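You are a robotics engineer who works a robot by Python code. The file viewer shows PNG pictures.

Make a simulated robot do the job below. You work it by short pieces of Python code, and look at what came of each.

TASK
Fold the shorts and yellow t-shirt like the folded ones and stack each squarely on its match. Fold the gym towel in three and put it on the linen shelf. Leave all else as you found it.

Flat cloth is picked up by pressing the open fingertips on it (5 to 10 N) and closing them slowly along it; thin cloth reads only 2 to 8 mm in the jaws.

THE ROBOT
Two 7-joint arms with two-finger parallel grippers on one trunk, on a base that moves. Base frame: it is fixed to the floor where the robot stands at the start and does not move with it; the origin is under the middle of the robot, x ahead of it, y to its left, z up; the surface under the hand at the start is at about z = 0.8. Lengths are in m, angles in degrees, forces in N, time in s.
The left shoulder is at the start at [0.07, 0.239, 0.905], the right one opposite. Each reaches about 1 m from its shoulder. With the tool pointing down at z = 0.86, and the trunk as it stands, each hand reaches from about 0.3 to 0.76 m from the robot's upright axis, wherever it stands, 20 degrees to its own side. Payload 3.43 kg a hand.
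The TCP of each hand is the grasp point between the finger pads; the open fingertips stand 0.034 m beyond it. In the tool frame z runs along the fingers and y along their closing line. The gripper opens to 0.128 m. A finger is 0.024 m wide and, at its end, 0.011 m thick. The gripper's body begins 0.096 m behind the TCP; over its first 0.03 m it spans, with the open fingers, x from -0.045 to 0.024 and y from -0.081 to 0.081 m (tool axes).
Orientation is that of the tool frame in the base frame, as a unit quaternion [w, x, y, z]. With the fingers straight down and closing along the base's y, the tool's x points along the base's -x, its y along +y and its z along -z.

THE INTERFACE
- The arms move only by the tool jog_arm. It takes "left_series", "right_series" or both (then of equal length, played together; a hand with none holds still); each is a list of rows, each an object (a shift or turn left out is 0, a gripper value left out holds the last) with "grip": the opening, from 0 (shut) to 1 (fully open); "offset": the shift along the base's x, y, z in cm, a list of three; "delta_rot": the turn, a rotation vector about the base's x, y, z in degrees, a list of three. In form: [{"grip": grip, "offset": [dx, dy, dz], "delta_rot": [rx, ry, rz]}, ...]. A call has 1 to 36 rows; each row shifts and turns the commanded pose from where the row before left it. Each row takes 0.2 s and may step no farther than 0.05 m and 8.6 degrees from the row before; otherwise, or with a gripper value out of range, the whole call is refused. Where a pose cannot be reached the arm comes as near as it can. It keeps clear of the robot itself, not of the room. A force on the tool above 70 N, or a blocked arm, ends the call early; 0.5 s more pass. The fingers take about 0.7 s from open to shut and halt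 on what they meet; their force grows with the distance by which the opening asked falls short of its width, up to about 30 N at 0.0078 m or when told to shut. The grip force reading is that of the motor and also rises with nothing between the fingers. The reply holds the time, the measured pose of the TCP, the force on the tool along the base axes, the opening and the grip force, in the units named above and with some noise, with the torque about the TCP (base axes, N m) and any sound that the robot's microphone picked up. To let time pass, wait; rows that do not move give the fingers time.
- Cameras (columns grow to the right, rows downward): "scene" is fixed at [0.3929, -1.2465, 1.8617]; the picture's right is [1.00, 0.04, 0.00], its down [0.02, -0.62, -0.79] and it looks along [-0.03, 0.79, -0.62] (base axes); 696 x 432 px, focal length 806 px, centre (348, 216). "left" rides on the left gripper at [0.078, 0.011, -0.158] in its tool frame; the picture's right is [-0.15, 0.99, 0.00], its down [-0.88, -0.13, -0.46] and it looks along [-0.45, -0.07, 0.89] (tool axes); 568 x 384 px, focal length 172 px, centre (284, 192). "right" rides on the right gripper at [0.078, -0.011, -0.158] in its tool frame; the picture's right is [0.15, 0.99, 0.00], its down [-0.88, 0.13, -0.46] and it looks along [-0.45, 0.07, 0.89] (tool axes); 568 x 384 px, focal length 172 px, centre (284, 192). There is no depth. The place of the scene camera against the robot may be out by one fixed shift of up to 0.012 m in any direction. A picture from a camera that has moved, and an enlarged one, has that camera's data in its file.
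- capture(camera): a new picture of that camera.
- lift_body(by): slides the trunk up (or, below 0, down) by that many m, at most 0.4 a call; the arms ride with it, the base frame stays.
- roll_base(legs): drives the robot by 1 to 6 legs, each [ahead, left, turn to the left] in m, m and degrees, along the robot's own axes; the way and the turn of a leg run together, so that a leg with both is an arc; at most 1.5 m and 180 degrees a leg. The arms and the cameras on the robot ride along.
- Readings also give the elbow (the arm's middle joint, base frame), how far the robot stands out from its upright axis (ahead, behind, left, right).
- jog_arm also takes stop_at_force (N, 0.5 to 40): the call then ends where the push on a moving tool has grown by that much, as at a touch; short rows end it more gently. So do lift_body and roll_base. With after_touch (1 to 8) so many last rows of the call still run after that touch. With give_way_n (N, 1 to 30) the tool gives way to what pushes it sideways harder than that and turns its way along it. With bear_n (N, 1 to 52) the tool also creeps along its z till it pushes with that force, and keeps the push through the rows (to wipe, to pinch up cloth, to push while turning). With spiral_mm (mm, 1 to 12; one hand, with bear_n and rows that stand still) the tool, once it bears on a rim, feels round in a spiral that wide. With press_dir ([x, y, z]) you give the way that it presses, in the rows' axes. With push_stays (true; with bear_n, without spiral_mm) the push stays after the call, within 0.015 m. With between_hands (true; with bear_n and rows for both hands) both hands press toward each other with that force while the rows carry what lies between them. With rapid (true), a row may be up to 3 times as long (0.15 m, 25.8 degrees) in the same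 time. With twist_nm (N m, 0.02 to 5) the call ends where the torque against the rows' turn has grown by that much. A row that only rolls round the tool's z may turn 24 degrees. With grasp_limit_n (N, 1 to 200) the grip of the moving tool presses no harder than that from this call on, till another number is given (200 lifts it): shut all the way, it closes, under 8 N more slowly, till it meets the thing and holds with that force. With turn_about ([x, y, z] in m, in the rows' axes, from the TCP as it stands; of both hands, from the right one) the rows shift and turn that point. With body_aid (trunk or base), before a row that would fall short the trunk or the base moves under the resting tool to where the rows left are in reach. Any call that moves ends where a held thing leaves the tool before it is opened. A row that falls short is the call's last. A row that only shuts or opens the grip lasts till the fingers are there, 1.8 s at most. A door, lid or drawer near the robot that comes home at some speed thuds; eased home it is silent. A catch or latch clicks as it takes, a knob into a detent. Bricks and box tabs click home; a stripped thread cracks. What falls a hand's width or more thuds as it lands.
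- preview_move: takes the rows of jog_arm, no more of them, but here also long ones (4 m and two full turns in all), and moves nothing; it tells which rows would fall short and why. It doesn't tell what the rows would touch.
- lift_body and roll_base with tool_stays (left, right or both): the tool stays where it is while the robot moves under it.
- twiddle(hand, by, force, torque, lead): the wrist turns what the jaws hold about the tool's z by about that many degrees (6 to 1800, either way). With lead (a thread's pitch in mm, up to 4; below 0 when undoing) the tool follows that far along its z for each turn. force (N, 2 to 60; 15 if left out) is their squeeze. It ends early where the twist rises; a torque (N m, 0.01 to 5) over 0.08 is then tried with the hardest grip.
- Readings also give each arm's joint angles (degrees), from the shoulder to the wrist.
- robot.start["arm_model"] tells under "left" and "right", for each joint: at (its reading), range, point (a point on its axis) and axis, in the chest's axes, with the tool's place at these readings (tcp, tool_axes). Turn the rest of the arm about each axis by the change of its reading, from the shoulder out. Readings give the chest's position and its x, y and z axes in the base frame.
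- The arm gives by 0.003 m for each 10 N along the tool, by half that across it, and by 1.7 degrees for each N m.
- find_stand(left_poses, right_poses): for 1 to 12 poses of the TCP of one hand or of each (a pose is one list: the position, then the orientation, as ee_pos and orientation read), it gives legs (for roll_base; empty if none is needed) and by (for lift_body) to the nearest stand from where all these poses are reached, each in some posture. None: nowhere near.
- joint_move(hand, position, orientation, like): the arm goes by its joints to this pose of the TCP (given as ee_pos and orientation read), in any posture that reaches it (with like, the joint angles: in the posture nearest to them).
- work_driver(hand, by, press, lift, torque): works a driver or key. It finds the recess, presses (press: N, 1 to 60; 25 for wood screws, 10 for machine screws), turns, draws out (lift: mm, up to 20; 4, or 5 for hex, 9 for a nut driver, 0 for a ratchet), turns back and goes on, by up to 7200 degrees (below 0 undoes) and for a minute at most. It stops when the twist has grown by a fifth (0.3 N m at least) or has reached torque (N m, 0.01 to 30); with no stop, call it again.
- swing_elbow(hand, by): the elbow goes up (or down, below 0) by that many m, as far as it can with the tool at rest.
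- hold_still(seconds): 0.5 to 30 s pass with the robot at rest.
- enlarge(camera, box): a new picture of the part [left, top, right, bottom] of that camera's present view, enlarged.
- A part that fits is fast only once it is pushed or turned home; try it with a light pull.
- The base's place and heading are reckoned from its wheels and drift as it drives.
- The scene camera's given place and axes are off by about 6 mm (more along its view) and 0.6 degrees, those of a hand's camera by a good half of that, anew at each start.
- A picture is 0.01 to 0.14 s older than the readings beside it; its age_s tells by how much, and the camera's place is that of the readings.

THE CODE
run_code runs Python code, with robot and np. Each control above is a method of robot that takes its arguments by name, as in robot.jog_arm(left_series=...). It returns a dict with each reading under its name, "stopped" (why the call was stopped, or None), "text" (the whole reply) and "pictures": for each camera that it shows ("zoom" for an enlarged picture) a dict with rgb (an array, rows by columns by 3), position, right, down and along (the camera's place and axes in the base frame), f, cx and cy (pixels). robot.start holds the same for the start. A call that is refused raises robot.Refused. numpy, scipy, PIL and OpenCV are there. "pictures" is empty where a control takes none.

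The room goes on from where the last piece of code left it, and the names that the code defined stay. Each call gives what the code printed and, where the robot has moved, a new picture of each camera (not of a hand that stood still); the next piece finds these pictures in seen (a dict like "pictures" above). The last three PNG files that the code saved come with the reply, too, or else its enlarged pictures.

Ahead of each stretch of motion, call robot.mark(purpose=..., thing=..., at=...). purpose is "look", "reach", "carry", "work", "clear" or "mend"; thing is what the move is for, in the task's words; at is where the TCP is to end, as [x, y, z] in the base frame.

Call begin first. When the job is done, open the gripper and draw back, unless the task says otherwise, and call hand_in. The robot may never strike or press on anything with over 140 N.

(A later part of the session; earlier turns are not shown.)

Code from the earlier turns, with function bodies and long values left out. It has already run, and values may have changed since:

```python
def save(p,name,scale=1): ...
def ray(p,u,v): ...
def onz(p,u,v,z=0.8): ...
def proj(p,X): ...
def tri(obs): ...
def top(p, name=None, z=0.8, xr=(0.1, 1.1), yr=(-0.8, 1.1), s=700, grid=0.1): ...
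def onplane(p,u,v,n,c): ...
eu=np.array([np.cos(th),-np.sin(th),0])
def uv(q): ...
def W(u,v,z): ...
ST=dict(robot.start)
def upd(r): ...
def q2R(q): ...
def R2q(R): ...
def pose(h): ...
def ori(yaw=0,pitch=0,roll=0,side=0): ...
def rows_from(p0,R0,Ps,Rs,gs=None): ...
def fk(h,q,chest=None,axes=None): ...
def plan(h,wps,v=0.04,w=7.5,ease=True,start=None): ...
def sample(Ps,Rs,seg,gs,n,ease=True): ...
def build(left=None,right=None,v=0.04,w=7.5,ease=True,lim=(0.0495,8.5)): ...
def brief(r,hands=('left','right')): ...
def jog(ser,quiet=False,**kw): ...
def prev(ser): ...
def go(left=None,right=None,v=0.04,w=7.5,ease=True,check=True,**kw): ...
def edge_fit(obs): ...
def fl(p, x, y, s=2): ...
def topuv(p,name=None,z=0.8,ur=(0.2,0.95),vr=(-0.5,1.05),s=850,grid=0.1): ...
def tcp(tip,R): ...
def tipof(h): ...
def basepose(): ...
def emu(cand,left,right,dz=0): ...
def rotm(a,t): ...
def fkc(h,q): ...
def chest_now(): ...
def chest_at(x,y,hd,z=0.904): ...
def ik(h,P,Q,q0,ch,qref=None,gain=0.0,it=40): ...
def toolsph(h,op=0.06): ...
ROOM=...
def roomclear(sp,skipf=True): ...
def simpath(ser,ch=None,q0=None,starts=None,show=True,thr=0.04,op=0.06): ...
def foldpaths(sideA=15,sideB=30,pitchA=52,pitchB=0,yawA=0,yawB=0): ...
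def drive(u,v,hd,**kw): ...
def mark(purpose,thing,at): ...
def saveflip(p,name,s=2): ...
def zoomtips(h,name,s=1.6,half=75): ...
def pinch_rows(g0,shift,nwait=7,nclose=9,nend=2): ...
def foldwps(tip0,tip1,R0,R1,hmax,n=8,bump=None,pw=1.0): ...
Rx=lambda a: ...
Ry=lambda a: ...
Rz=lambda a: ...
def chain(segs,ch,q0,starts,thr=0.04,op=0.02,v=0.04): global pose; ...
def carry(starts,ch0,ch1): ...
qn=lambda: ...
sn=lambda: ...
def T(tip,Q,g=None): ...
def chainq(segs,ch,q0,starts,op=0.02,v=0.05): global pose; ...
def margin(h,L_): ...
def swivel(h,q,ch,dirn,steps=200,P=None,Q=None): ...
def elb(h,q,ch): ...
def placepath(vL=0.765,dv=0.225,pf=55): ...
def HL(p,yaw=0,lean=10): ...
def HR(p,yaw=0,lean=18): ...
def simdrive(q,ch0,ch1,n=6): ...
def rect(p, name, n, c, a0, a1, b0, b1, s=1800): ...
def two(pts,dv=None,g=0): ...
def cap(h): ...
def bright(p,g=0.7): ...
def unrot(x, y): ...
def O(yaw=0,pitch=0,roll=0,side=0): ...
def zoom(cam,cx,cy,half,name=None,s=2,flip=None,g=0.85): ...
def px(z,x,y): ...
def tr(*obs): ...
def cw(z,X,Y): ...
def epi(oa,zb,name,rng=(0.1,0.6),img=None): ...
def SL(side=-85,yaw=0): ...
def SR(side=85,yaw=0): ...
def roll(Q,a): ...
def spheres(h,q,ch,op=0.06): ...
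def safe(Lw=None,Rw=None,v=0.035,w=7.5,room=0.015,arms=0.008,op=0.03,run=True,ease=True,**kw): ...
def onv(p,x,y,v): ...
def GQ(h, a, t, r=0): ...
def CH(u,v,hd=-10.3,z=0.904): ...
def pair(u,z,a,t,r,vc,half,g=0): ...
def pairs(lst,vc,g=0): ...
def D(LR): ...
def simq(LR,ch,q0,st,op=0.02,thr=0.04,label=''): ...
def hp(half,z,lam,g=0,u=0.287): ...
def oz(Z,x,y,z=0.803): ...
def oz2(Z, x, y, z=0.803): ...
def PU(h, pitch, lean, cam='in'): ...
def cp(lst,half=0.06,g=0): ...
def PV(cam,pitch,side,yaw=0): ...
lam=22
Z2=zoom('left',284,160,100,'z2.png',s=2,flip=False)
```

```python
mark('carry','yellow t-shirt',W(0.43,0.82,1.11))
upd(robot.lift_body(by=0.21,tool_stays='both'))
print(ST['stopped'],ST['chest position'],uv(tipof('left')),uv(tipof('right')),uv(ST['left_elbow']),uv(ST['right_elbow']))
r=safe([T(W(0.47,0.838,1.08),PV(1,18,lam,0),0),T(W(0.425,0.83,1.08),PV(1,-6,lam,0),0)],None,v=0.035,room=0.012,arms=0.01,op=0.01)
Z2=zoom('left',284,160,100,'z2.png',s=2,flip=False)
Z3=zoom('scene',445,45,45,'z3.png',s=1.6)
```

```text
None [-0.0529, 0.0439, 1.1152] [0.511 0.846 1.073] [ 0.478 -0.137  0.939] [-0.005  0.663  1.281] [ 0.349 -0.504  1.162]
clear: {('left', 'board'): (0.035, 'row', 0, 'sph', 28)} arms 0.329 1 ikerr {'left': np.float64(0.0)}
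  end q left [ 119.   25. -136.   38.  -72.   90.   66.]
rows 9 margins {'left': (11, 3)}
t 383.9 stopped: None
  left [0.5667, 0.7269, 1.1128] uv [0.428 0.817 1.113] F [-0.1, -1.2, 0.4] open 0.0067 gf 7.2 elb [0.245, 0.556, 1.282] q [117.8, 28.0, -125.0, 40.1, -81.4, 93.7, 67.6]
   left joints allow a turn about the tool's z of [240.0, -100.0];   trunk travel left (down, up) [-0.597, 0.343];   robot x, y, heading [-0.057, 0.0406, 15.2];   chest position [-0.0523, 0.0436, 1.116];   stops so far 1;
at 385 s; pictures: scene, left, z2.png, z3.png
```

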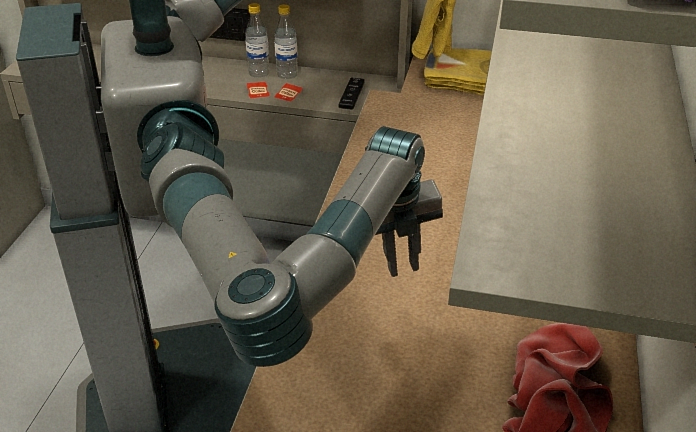

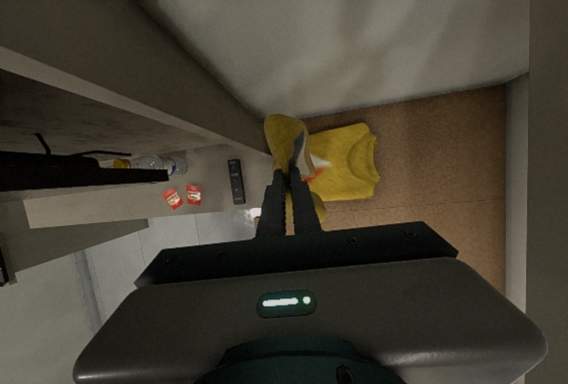

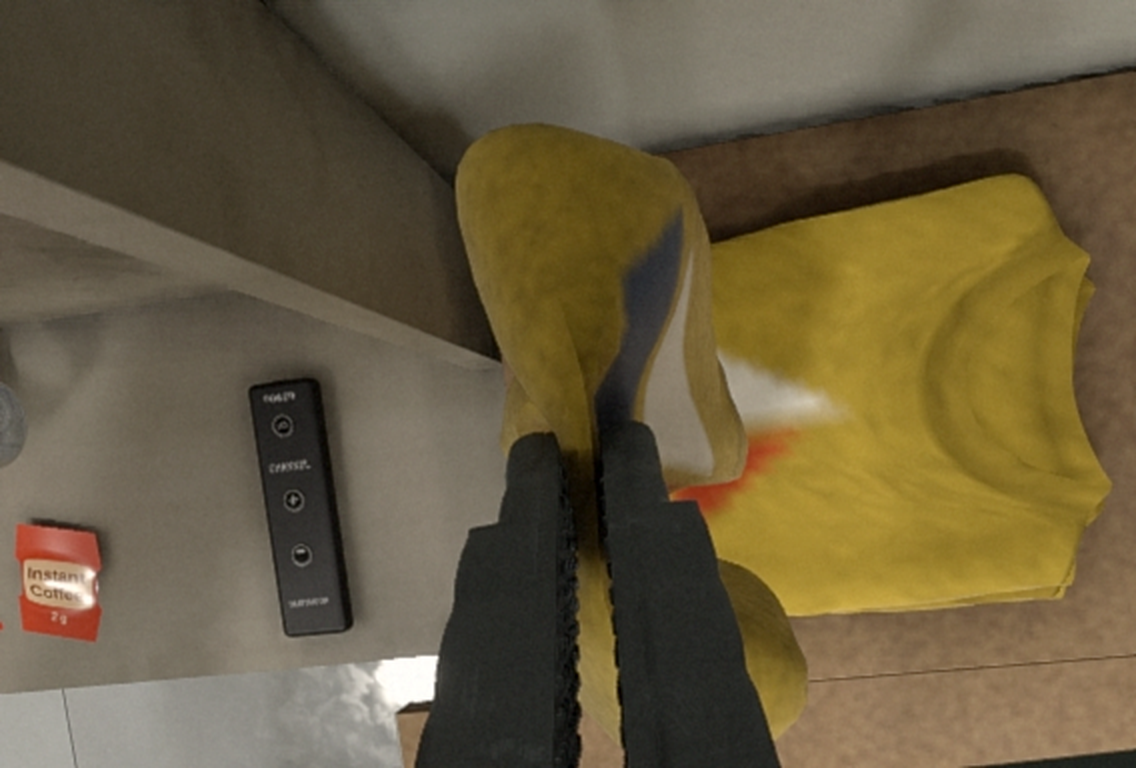

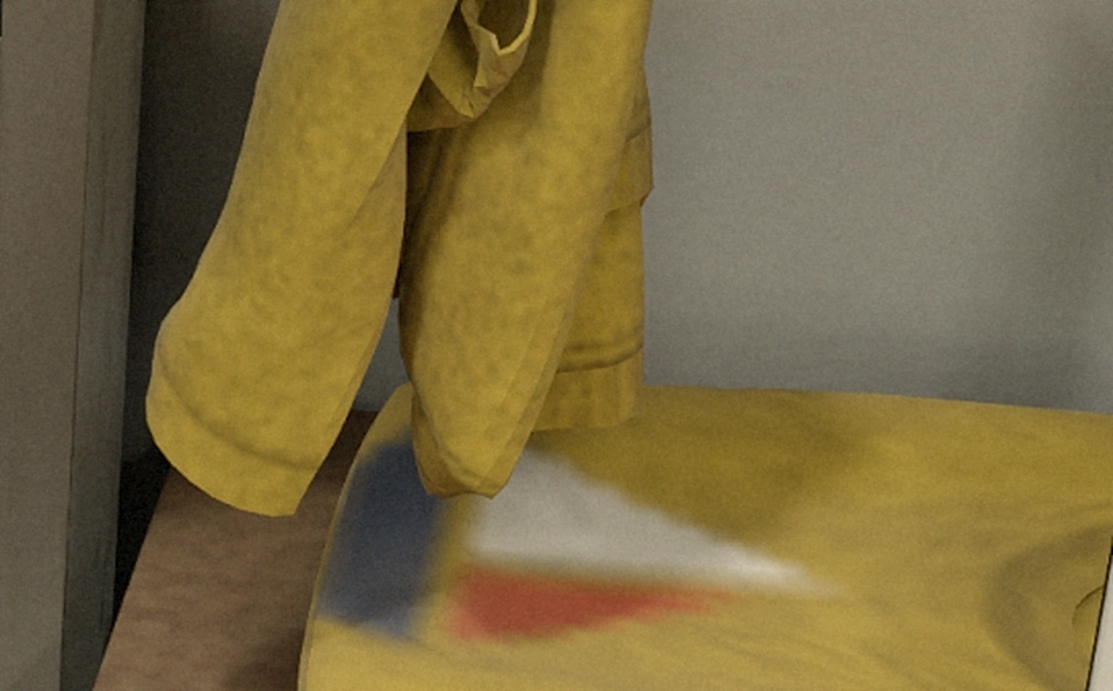

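```python
ch=chest_now();q0=qn();st0=sn();vb_=0.48
LWa=[T(W(0.38,0.70,1.08),PV(1,-4,lam),0),T(W(0.24,0.53,1.06),PV(1,-4,lam),0),T(W(0.185,vb_,0.95),PV(1,-6,lam),0),T(W(0.20,vb_,0.85),PV(1,-12,lam),0),T(W(0.27,vb_,0.835),PV(1,-22,lam),0),T(W(0.44,vb_,0.822),PV(1,-22,lam),0)]
q1,st1=simq((LWa,None),ch,q0,st0,thr=0.06)
q1,st1=simq(([T(W(0.45,vb_+0.055,0.87),PV(1,-14,lam),0.4)],[T(W(0.42,0.05,0.93),PV(1,0,25),0.4),T(W(0.44,0.25,0.9),PV(1,-10,40),0.4)]),ch,q1,st1,thr=0.06)
def two(lst,vcen,lamL,lamR,camR=1,half=0.06,g=0):
    L=[];R=[]
    for e in lst:
        u,z,p=e[:3]; vv=e[3] if len(e)>3 else vcen
        L.append(T(W(u,vv+half,z),PV(1,p,lamL),g));R.append(T(W(u,vv-half,z),PV(camR,p,lamR),g))
    return L,R
for (ub,vb,hd,zc) in [(-0.064,0.03,15.2,1.116),(-0.01,0.12,25,1.116),(0.02,0.15,35,1.116)]:
  for camR,lamL,lamR in [(1,15,50),(-1,18,40)]:
    print('==',ub,vb,hd,zc,camR)
    ch1=CH(ub,vb,hd,zc); q=q1; st=carry(st1,ch,ch1)
    q,st=simq(two([(0.45,0.87,-14),(0.45,0.815,-14)],vb_,lamL,lamR,camR),ch1,q,st,thr=0.05)
    q,st=simq(two([(0.43,0.95,0),(0.42,1.07,10,0.55),(0.5,1.07,35,0.84),(0.61,1.045,58,0.84)],0.84,lamL,lamR,camR),ch1,q,st,thr=0.05)
    q,st=simq(two([(0.58,0.99,50),(0.5,0.91,28),(0.425,0.85,6)],0.84,lamL,lamR,camR),ch1,q,st,thr=0.05)
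```

```text
| l n21 e0.000 mg(5, 4) j14 q[104, 10, -127, 76, -74, 91, 117] el[0.16, 0.54, 1.2] arms0.33 {'l:shelf': (0.043, 20, 27)}
 | l n10 e0.000 mg(20, 3) j1 q[110, 17, -127, 80, -78, 88, 116] el[0.12, 0.57, 1.24] | r n10 e0.000 mg(4, 4) j12 q[107, 41, -114, 122, -87, 31, 17] el[0.55, -0.15, 1.2] arms0.16 {'l:shelf': (0.014, 9, 27), 'r:shelf': (-0.02, 9, 46)}
== -0.064 0.03 15.2 1.116 1
 | l n8 e0.000 mg(21, 3) j3 q[104, 19, -126, 74, -76, 84, 111] el[0.11, 0.58, 1.2] | r n8 e0.000 mg(25, 4) j6 q[91, 22, -113, 98, -94, 16, 20] el[0.53, -0.0, 1.11] arms0.07 {'l:shelf': (0.008, 5, 27), 'r:shelf': (-0.031, 3, 46)}
 | l n44 e0.013 mg(1, 4) j19 q[99, 39, -101, 37, -66, 34, 63] el[-0.01, 0.65, 1.17] | r n44 e0.158 mg(0, 2) j14 q[89, -23, -81, 21, -140, 28, -20] el[0.32, 0.25, 1.12] arms0.07 {'l:shelf': (0.033, 43, 23), 'l:lwall': (0.023, 40, 28), 'l:tv': (0.021, 38, 43), 'l:board': (0.008, 39, 27), 'r:shelf': (-0.025, 38, 23)}
 | l n9 e0.000 mg(26, 3) j5 q[98, 36, -121, 35, -75, 68, 64] el[0.01, 0.65, 1.15] | r n9 e0.155 mg(0, 2) j5 q[78, -23, -79, 28, -107, 35, -11] el[0.31, 0.24, 1.04] arms0.16 {'l:shelf': (0.037, 0, 23), 'l:lwall': (0.029, 0, 28), 'l:tv': (0.033, 2, 44), 'l:board': (0.019, 8, 10), 'r:shelf': (-0.01, 0, 24)}
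== -0.064 0.03 15.2 1.116 -1
 | l n26 e0.000 mg(20, 3) j3 q[104, 18, -127, 76, -78, 84, 113] el[0.11, 0.58, 1.2] | r n26 e0.000 mg(2, 7) j8 q[83, 20, -95, 93, -90, 41, -170] el[0.53, 0.01, 1.06] arms0.04 {'l:shelf': (0.01, 22, 27), 'r:shelf': (-0.032, 14, 46)}
 | l n44 e0.000 mg(10, 4) j11 q[100, 39, -105, 42, -73, 31, 73] el[-0.02, 0.66, 1.17] | r n44 e0.203 mg(0, 2) j12 q[97, -23, -106, 29, -135, 36, -172] el[0.32, 0.25, 1.16] arms0.07 {'l:shelf': (0.03, 43, 23), 'l:lwall': (0.034, 40, 28), 'l:tv': (0.028, 38, 43), 'l:board': (0.018, 35, 28), 'r:shelf': (-0.025, 43, 10)}
 | l n9 e0.000 mg(24, 3) j5 q[99, 37, -123, 41, -79, 66, 69] el[-0.0, 0.65, 1.16] | r n9 e0.190 mg(0, 2) j6 q[83, -23, -88, 33, -110, 42, -172] el[0.32, 0.25, 1.07] arms0.14 {'l:shelf': (0.034, 0, 23), 'l:lwall': (0.041, 0, 28), 'l:tv': (0.039, 2, 44), 'l:board': (0.026, 8, 10), 'r:shelf': (-0.018, 0, 10)}
== -0.01 0.12 25 1.116 1
 | l n8 e0.000 mg(21, 3) j3 q[104, 6, -121, 83, -75, 83, 122] el[0.13, 0.64, 1.21] | r n8 e0.000 mg(17, 4) j8 q[86, 46, -108, 125, -132, 26, 52] el[0.61, 0.02, 1.08] arms0.07 {'l:shelf': (0.008, 4, 27), 'r:shelf': (-0.08, 2, 35)}
 | l n44 e0.000 mg(24, 3) j6 q[104, 37, -108, 65, -91, 28, 99] el[-0.07, 0.75, 1.2] | r n44 e0.000 mg(15, 4) j7 q[110, -5, -122, 69, -141, 39, 36] el[0.42, 0.33, 1.24] arms0.08 {'l:shelf': (0.033, 43, 23), 'l:lwall': (0.023, 40, 28), 'l:tv': (-0.018, 40, 44), 'l:board': (0.008, 39, 27), 'r:shelf': (-0.061, 6, 35)}
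 | l n9 e0.000 mg(25, 3) j5 q[104, 33, -122, 64, -83, 66, 85] el[-0.05, 0.74, 1.19] | r n9 e0.000 mg(18, 2) j3 q[93, -5, -111, 73, -122, 30, 48] el[0.44, 0.35, 1.13] arms0.08 {'l:shelf': (0.037, 0, 23), 'l:lwall': (0.029, 0, 28), 'l:tv': (-0.017, 2, 44), 'l:board': (0.019, 8, 10), 'r:shelf': (0.009, 6, 35)}
== -0.01 0.12 25 1.116 -1
 | l n25 e0.000 mg(21, 3) j3 q[105, 4, -122, 84, -76, 84, 124] el[0.13, 0.64, 1.21] | r n25 e0.000 mg(20, 4) j7 q[101, 39, -123, 122, -115, 23, -132] el[0.61, 0.07, 1.17] arms0.04 {'l:shelf': (0.01, 17, 27), 'r:shelf': (-0.08, 24, 35)}
 | l n44 e0.000 mg(22, 3) j6 q[106, 36, -112, 68, -100, 28, 110] el[-0.07, 0.74, 1.21] | r n44 e0.000 mg(9, 7) j8 q[113, -13, -128, 62, -125, 45, -150] el[0.37, 0.36, 1.26] arms0.07 {'l:shelf': (0.03, 43, 23), 'l:lwall': (0.034, 40, 28), 'l:tv': (-0.01, 40, 44), 'l:board': (0.018, 35, 28), 'r:shelf': (-0.08, 0, 35)}
 | l n9 e0.000 mg(23, 3) j5 q[105, 33, -124, 67, -86, 65, 89] el[-0.05, 0.74, 1.2] | r n9 e0.000 mg(10, 2) j4 q[96, -10, -111, 65, -100, 37, -150] el[0.41, 0.37, 1.15] arms0.07 {'l:shelf': (0.034, 0, 23), 'l:lwall': (0.041, 0, 28), 'l:tv': (-0.009, 1, 45), 'l:board': (0.026, 8, 10), 'r:shelf': (0.018, 0, 10)}
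== 0.02 0.15 35 1.116 1
 | l n13 e0.000 mg(17, 2) j3 q[104, -6, -118, 81, -75, 84, 123] el[0.12, 0.64, 1.2] | r n13 e0.000 mg(3, 4) j6 q[82, 62, -109, 139, -148, 32, 64] el[0.65, 0.05, 1.08] arms0.07 {'l:shelf': (0.007, 9, 27), 'l:tv': (0.043, 0, 46), 'r:shelf': (-0.08, 3, 35)}
 | l n44 e0.000 mg(20, 2) j6 q[103, 26, -105, 66, -94, 29, 102] el[-0.08, 0.75, 1.2] | r n44 e0.001 mg(2, 4) j7 q[112, 11, -121, 90, -148, 54, 42] el[0.5, 0.37, 1.26] arms0.08 {'l:shelf': (0.033, 43, 23), 'l:lwall': (0.023, 40, 28), 'l:tv': (-0.023, 40, 44), 'l:board': (0.008, 39, 27), 'r:shelf': (-0.08, 9, 35)}
 | l n9 e0.000 mg(28, 3) j5 q[102, 23, -119, 65, -84, 67, 87] el[-0.06, 0.75, 1.19] | r n9 e0.000 mg(16, 5) j3 q[92, 11, -108, 93, -138, 42, 63] el[0.51, 0.39, 1.12] arms0.08 {'l:shelf': (0.037, 0, 23), 'l:lwall': (0.029, 0, 28), 'l:tv': (-0.022, 2, 45), 'l:board': (0.019, 8, 10), 'r:shelf': (-0.074, 6, 35)}
== 0.02 0.15 35 1.116 -1
 | l n24 e0.000 mg(16, 2) j3 q[104, -7, -119, 82, -76, 84, 124] el[0.13, 0.64, 1.21] | r n24 e0.000 mg(6, 4) j7 q[104, 54, -129, 136, -136, 29, -114] el[0.65, 0.11, 1.16] arms0.04 {'l:shelf': (0.009, 18, 27), 'l:tv': (0.039, 0, 46), 'r:shelf': (-0.08, 23, 35)}
 | l n44 e0.000 mg(18, 2) j6 q[104, 25, -108, 68, -103, 29, 113] el[-0.07, 0.75, 1.2] | r n44 e0.000 mg(8, 4) j7 q[122, -1, -136, 85, -130, 51, -132] el[0.41, 0.4, 1.33] arms0.07 {'l:shelf': (0.03, 43, 23), 'l:lwall': (0.034, 40, 28), 'l:tv': (-0.015, 40, 45), 'l:board': (0.018, 35, 28), 'r:shelf': (-0.08, 0, 35), 'r:upper': (0.019, 26, 35)}
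 | l n9 e0.000 mg(26, 3) j5 q[104, 22, -121, 68, -87, 65, 91] el[-0.05, 0.75, 1.2] | r n9 e0.000 mg(12, 3) j3 q[105, 3, -122, 87, -114, 35, -121] el[0.46, 0.42, 1.21] arms0.07 {'l:shelf': (0.034, 0, 23), 'l:lwall': (0.041, 0, 28), 'l:tv': (-0.016, 2, 45), 'l:board': (0.026, 8, 10), 'r:shelf': (-0.024, 8, 35)}
at 385 s; pictures: none, as the robot has not moved
```

```python
vb_=0.52
mark('mend','yellow t-shirt',W(0.45,vb_,0.855))
LWa=[T(W(0.37,0.70,1.08),PV(1,-4,lam),0),T(W(0.24,0.56,1.06),PV(1,-6,lam),0),T(W(0.185,vb_,0.96),PV(1,-10,lam),0),T(W(0.195,vb_,0.86),PV(1,-20,lam),0),T(W(0.245,vb_,0.832),PV(1,-26,lam),0)]
r=safe(LWa,None,v=0.035,room=0.012,arms=0.01,op=0.01)
Z3=zoom('scene',345,150,50,'z3.png',s=1.6)
```

```text
clear: {} arms 0.329 10 ikerr {'left': np.float64(0.0)}
  end q left [ 112.   29. -132.  113.  -78.   89.  132.]
rows 19 margins {'left': (10, 4)}
t 389.7 stopped: None
  left [0.3449, 0.4524, 0.8599] uv [0.258 0.507 0.86 ] F [-0.7, -1.3, 0.5] open 0.0067 gf 6.8 elb [0.245, 0.582, 1.231] q [110.5, 31.5, -128.3, 114.1, -80.2, 91.8, 133.7]
   left joints allow a turn about the tool's z of [300.0, -40.0];   trunk travel left (down, up) [-0.597, 0.343];   robot x, y, heading [-0.057, 0.0406, 15.2];   chest position [-0.0527, 0.043, 1.1168];   stops so far 1;
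at 390 s; pictures: scene, left, z3.png
```

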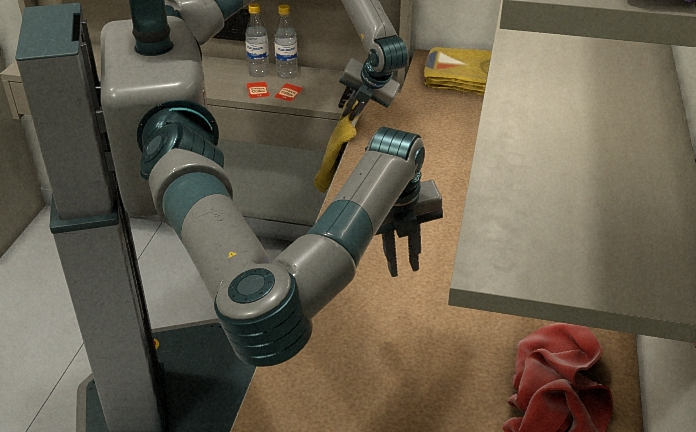

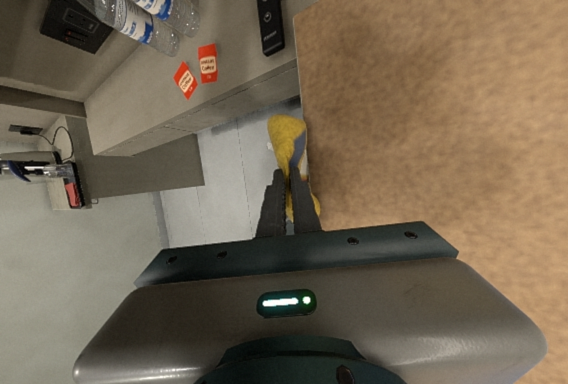

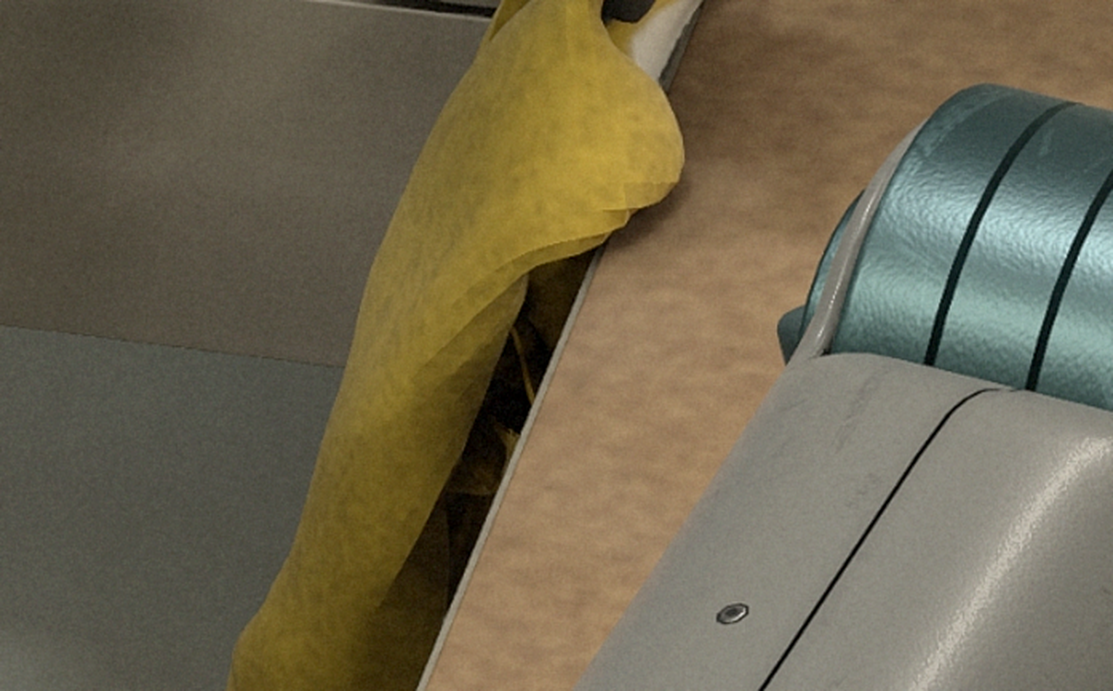

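```python
LWa=[T(W(0.30,vb_,0.83),PV(1,-28,lam),0),T(W(0.39,vb_,0.826),PV(1,-22,lam),0),T(W(0.45,vb_,0.822),PV(1,-10,lam),0)]
r=safe(LWa,None,v=0.02,room=0.005,arms=0.01,op=0.01)
Z3=zoom('scene',385,135,50,'z3.png',s=1.6)
Z2=zoom('left',230,160,100,'z2.png',s=2,flip=False)
```

```text
clear: {} arms 0.329 0 ikerr {'left': np.float64(0.0)}
  end q left [ 105.   19. -123.   84.  -85.   85.  123.]
rows 11 margins {'left': (19, 3)}
t 393.6 stopped: None
  left [0.5393, 0.4182, 0.8536] uv [0.456 0.508 0.854] F [-1.8, -0.6, 0.6] open 0.0067 gf 6.9 elb [0.308, 0.509, 1.208] q [105.4, 19.2, -123.3, 85.2, -85.1, 84.4, 123.9]
   left joints allow a turn about the tool's z of [290.0, -50.0];   trunk travel left (down, up) [-0.597, 0.343];   robot x, y, heading [-0.057, 0.0406, 15.2];   chest position [-0.0522, 0.0428, 1.1156];   stops so far 1;
at 394 s; pictures: scene, left, z3.png, z2.png
```

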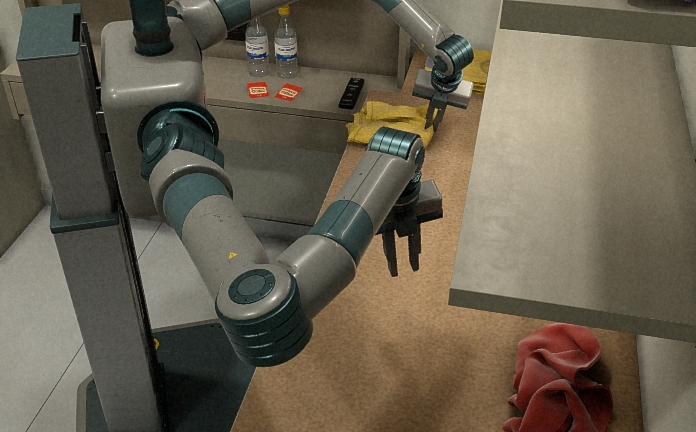

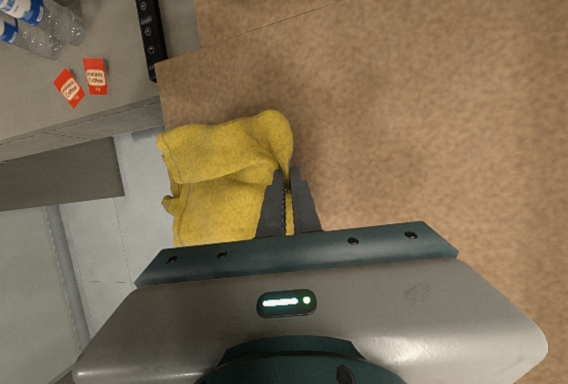

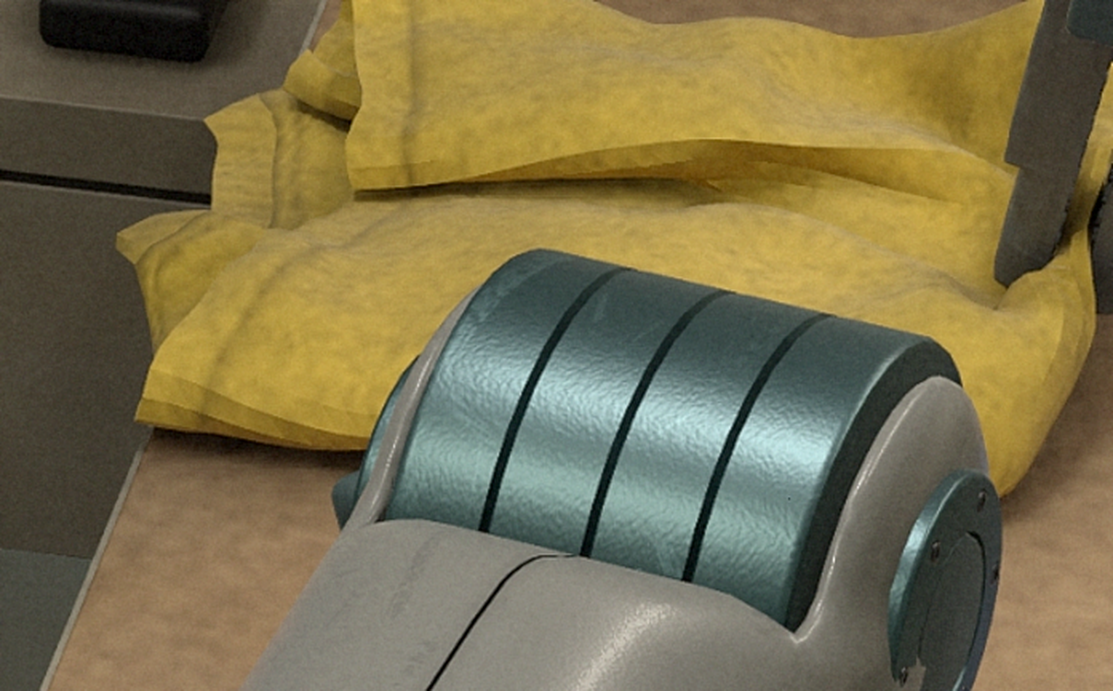

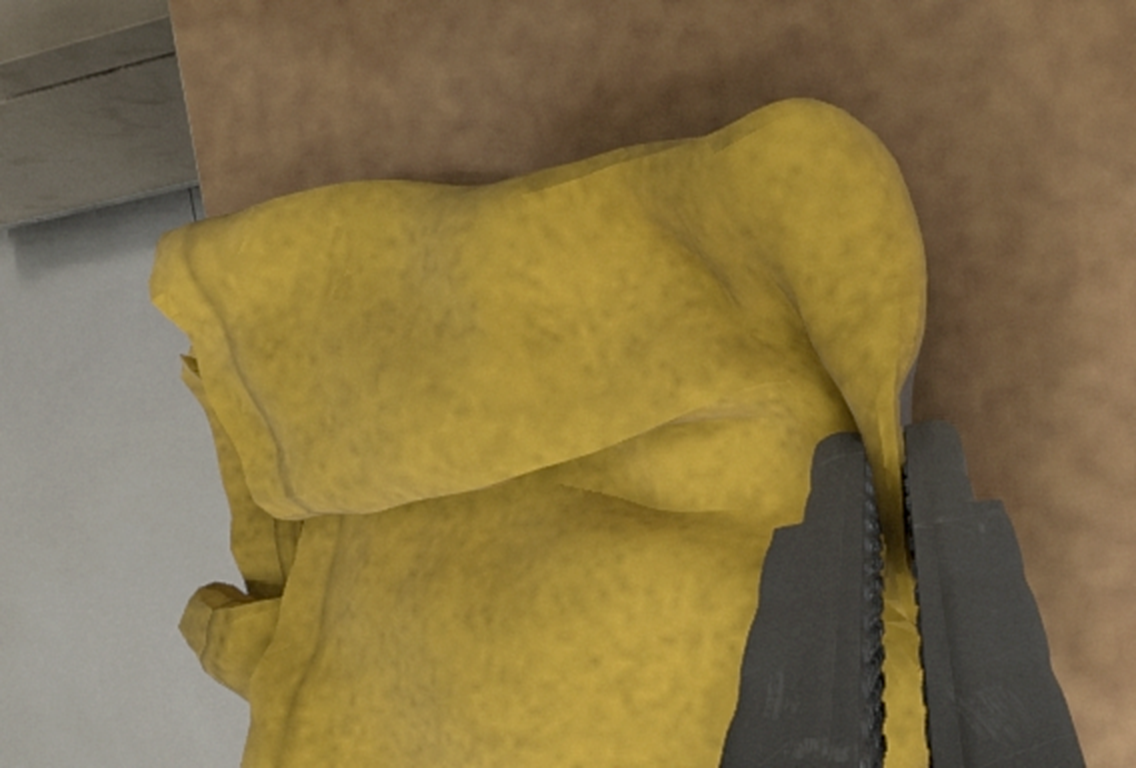

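```python
topuv(cap('left'),'t2.png',z=0.815,ur=(0.18,0.54),vr=(0.34,0.70),s=2400,grid=0.02)
topuv(cap('scene'),'t.png',z=0.815,ur=(0.18,0.54),vr=(0.34,0.70),s=2400,grid=0.02)
sc=cap('scene');print(proj(sc,tipof('left'))[0],proj(sc,tipof('right'))[0])
Z3=zoom('scene',420,120,35,'z3.png',s=1.4);print(proj(Z3,tipof('left'))[0]*1.4)
```

```text
[434.822 128.035] [403.204 271.236]
[690.982 412.739]
at 394 s; pictures: t2.png, t.png, z3.png
```

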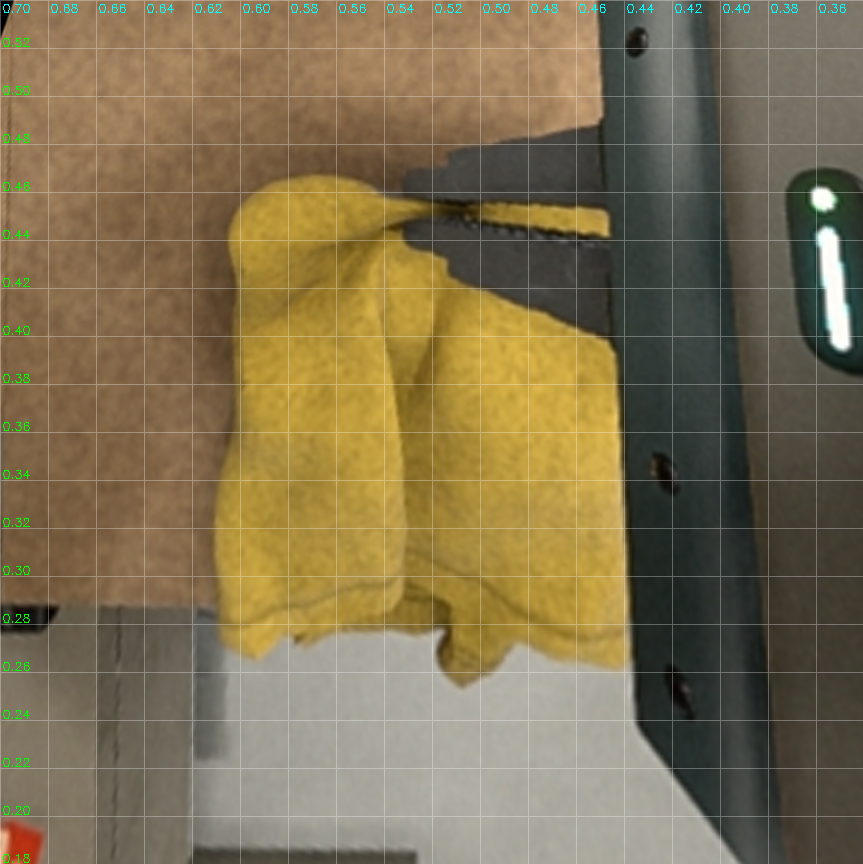

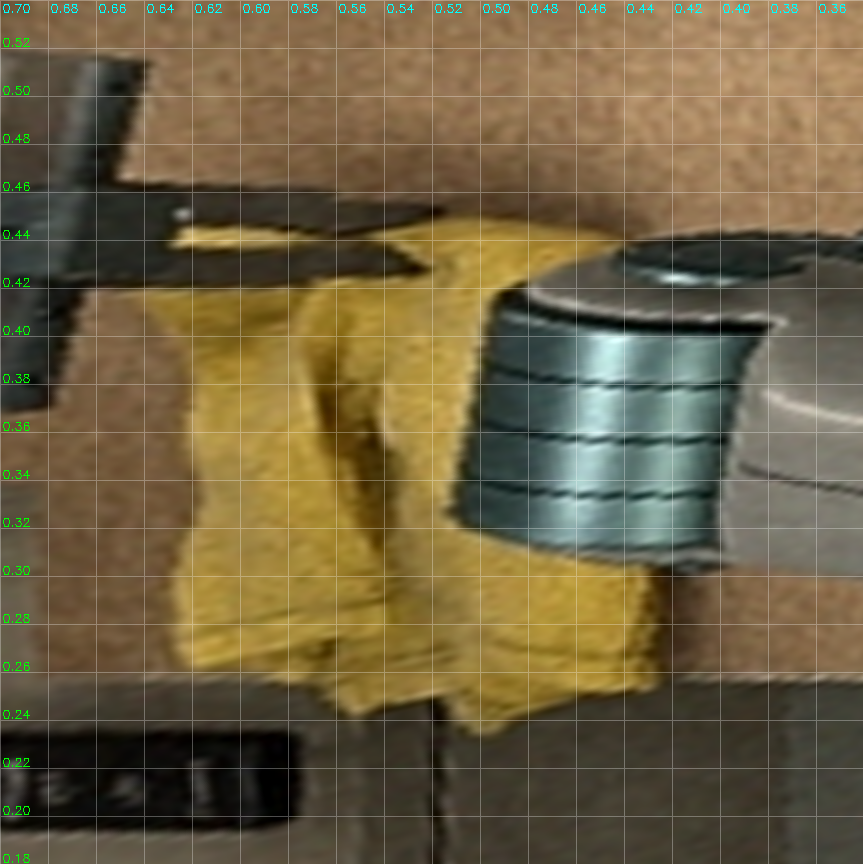

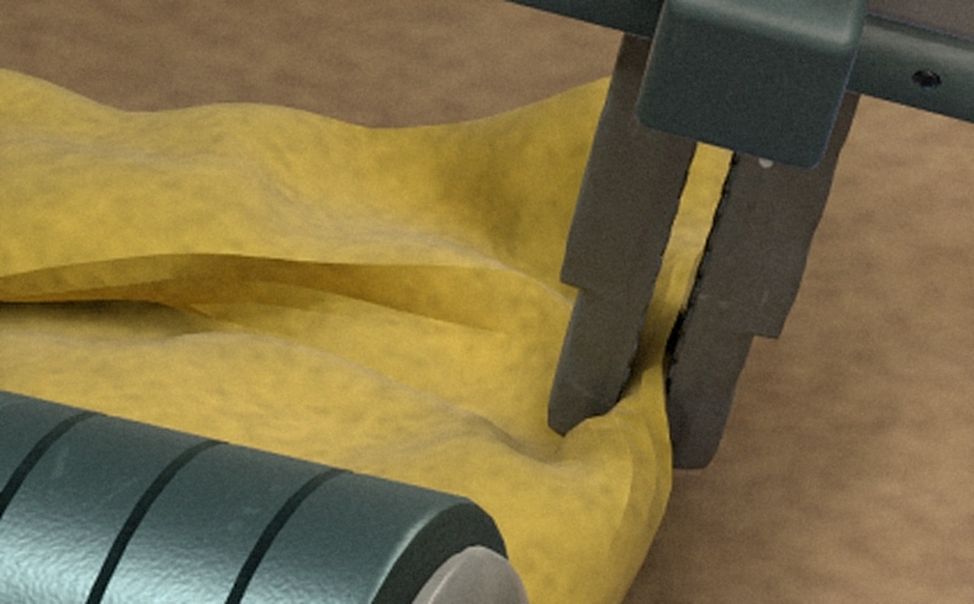

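```python
ROOM0={k:v for k,v in ROOM.items()}
def shiftroom(du,dv):
    for k,(a,b) in ROOM0.items():
        ROOM[k]=((a[0]+du,a[1]+dv,a[2]),(b[0]+du,b[1]+dv,b[2]))
shiftroom(0.012,-0.008)
r=safe([T(W(0.49,vb_,0.817),PV(1,2,lam),0)],None,v=0.015,room=0.003,arms=0.01,op=0.01,quiet=True)
jog({'left_series':[{'grip':0.24},{'grip':0.24}]},quiet=True)
mark('reach','yellow t-shirt',W(0.33,0.51,0.88))
r=safe([T(W(0.505,vb_,0.835),PV(1,10,lam),0.24),T(W(0.49,vb_,0.875),PV(1,12,lam),0.35),T(W(0.40,vb_,0.895),PV(1,14,lam),0.5),T(W(0.335,vb_+0.005,0.88),PV(1,14,lam),0.53)],None,v=0.03,room=0.003,arms=0.01,op=0.07)
topuv(cap('left'),'t2.png',z=0.812,ur=(0.22,0.58),vr=(0.34,0.70),s=2400,grid=0.02)
Z3=zoom('scene',400,125,50,'z3.png',s=1.6)
```

```text
clear: {} arms 0.329 1 ikerr {'left': np.float64(0.0)}
  end q left [ 105.   20. -123.   87.  -93.   76.  131.]
rows 4 margins {'left': (24, 3)}
clear: {} arms 0.329 8 ikerr {'left': np.float64(0.0)}
  end q left [ 118.   41. -125.  128. -107.   77.  154.]
rows 9 margins {'left': (16, 4)}
t 398.2 stopped: None
  left [0.4136, 0.4461, 0.9101] uv [0.327 0.513 0.91 ] F [-0.3, -0.1, 1.3] open 0.0669 gf 0.0 elb [0.175, 0.634, 1.245] q [115.9, 42.9, -121.9, 128.4, -107.6, 80.0, 153.5]
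   left joints allow a turn about the tool's z of [330.0, -20.0];   trunk travel left (down, up) [-0.597, 0.343];   robot x, y, heading [-0.057, 0.0406, 15.2];   chest position [-0.053, 0.043, 1.1152];   stops so far 1;
at 398 s; pictures: scene, left, t2.png, z3.png
```

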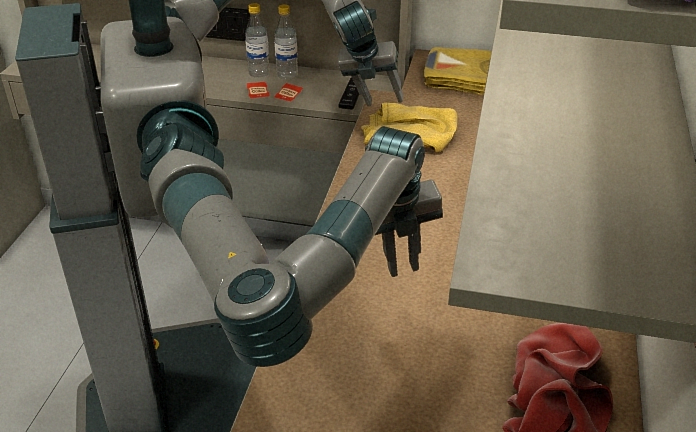

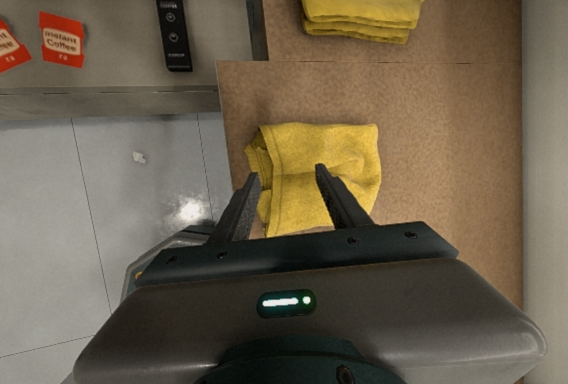

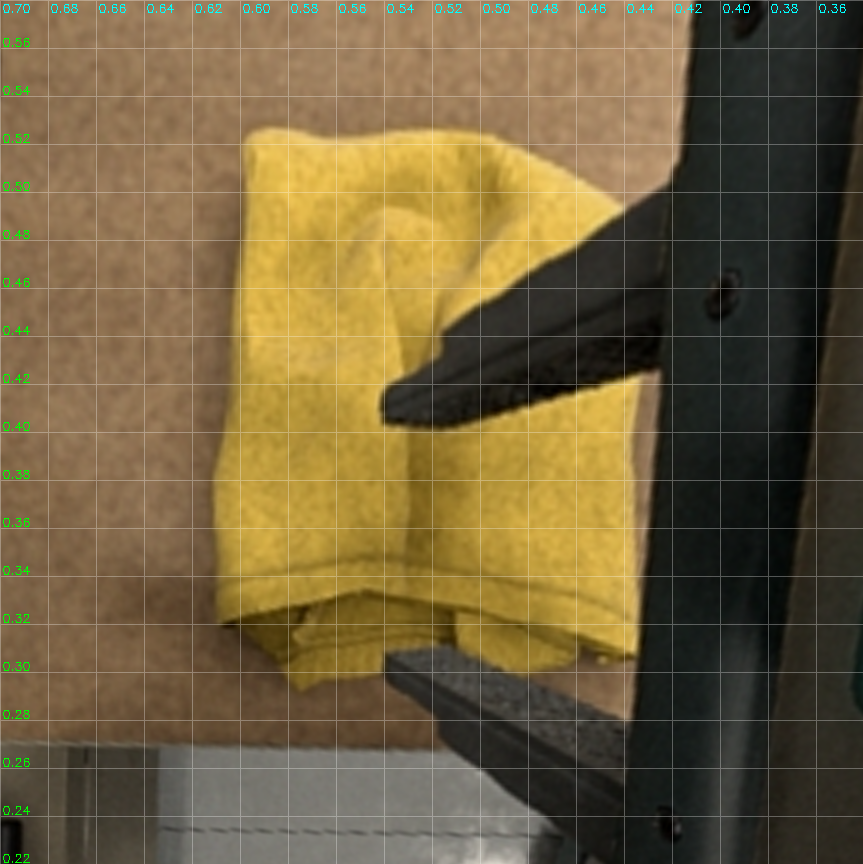

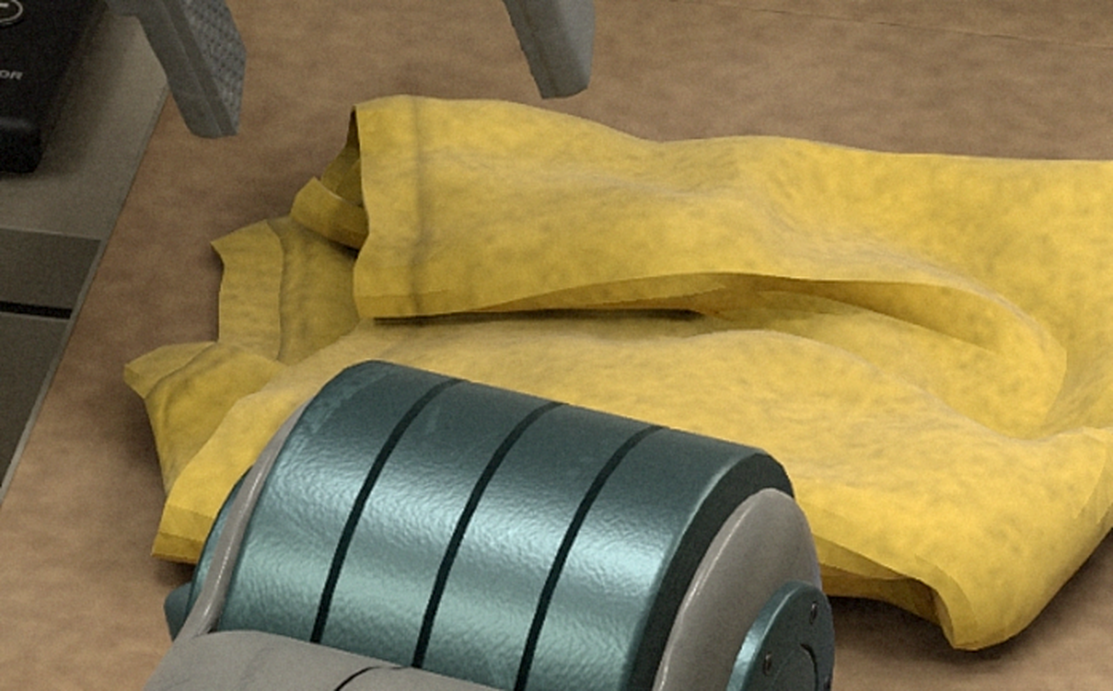

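```python
Z2=zoom('left',310,180,75,'z2.png',s=2.2,flip=False)
Z3=zoom('scene',412,128,52,'z3.png',s=1.8)
```

```text
at 398 s; pictures: z2.png, z3.png
```

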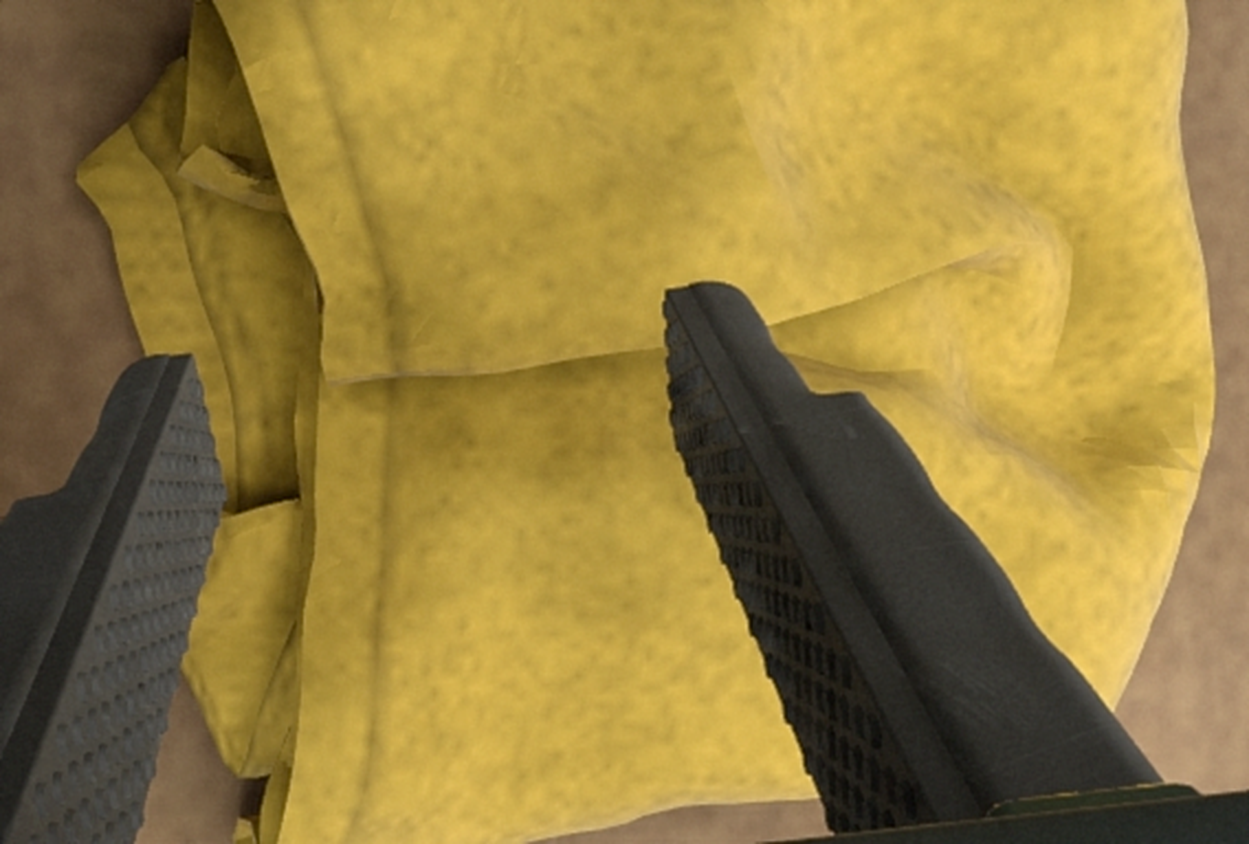

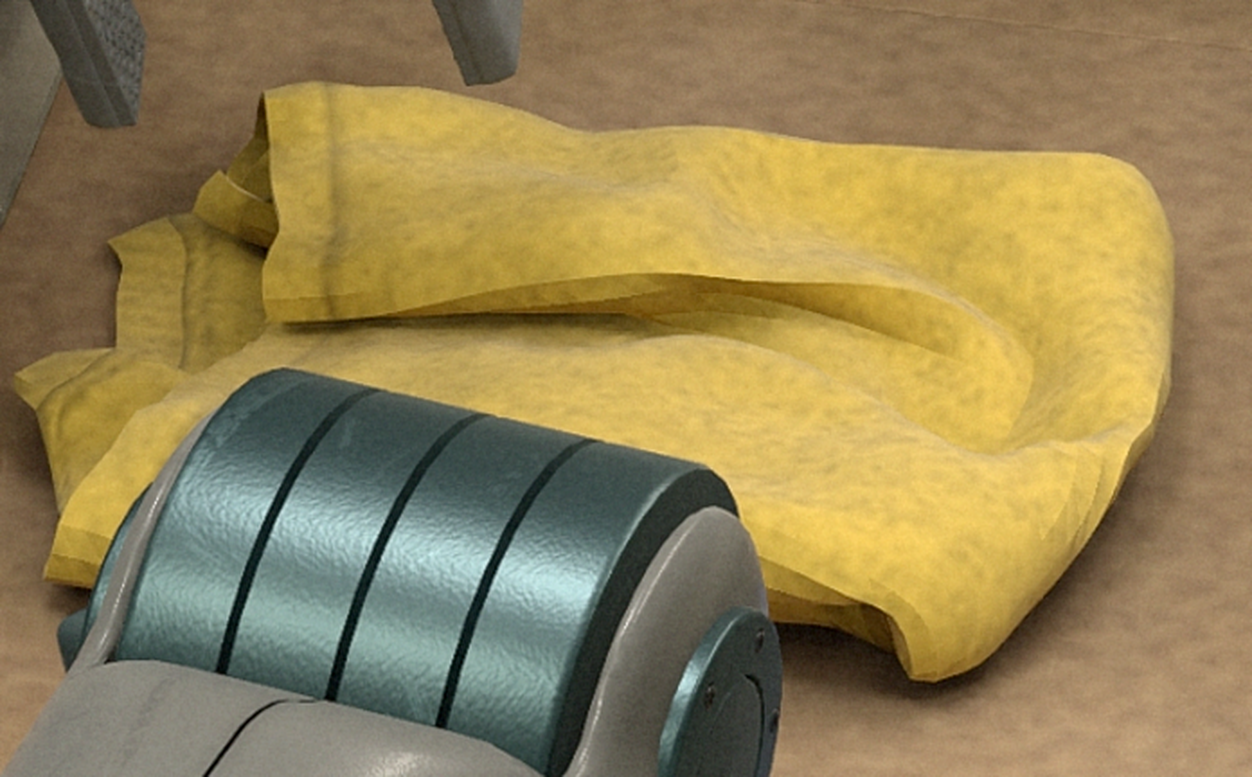

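```python
mark('reach','yellow t-shirt',W(0.34,0.515,0.842))
r=safe([T(W(0.327,0.529,0.85),PV(1,10,lam),0.58),T(W(0.327,0.529,0.818),PV(1,10,lam),0.58)],None,v=0.022,room=-0.01,arms=0.01,op=0.075,quiet=True)
r=jog({'left_series':pinch_rows(0.58,0.02*eu,nwait=7,nclose=11)},bear_n=8,press_dir=[0,0,-1])
print(uv(tipof('left')))
Z2=zoom('left',300,170,65,'z2.png',s=2,flip=False)
Z3=zoom('scene',400,125,45,'z3.png',s=1.6)
```

```text
clear: {} arms 0.329 0 ikerr {'left': np.float64(0.0)}
  end q left [ 109.   41. -125.  125. -111.   78.  153.]
rows 4 margins {'left': (17, 4)}
t 403.6 stopped: None
  left [0.4274, 0.447, 0.8404] uv [0.341 0.516 0.84 ] F [-4.5, 1.1, 8.6] open 0.008 gf 5.4 elb [0.205, 0.629, 1.19] q [105.1, 40.8, -120.3, 122.2, -112.0, 80.1, 151.4]
   left joints allow a turn about the tool's z of [330.0, -20.0];   trunk travel left (down, up) [-0.597, 0.343];   robot x, y, heading [-0.0571, 0.0406, 15.2];   chest position [-0.0539, 0.0428, 1.1166];   stops so far 1;
[0.346 0.529 0.809]
at 404 s; pictures: scene, left, z2.png, z3.png
```

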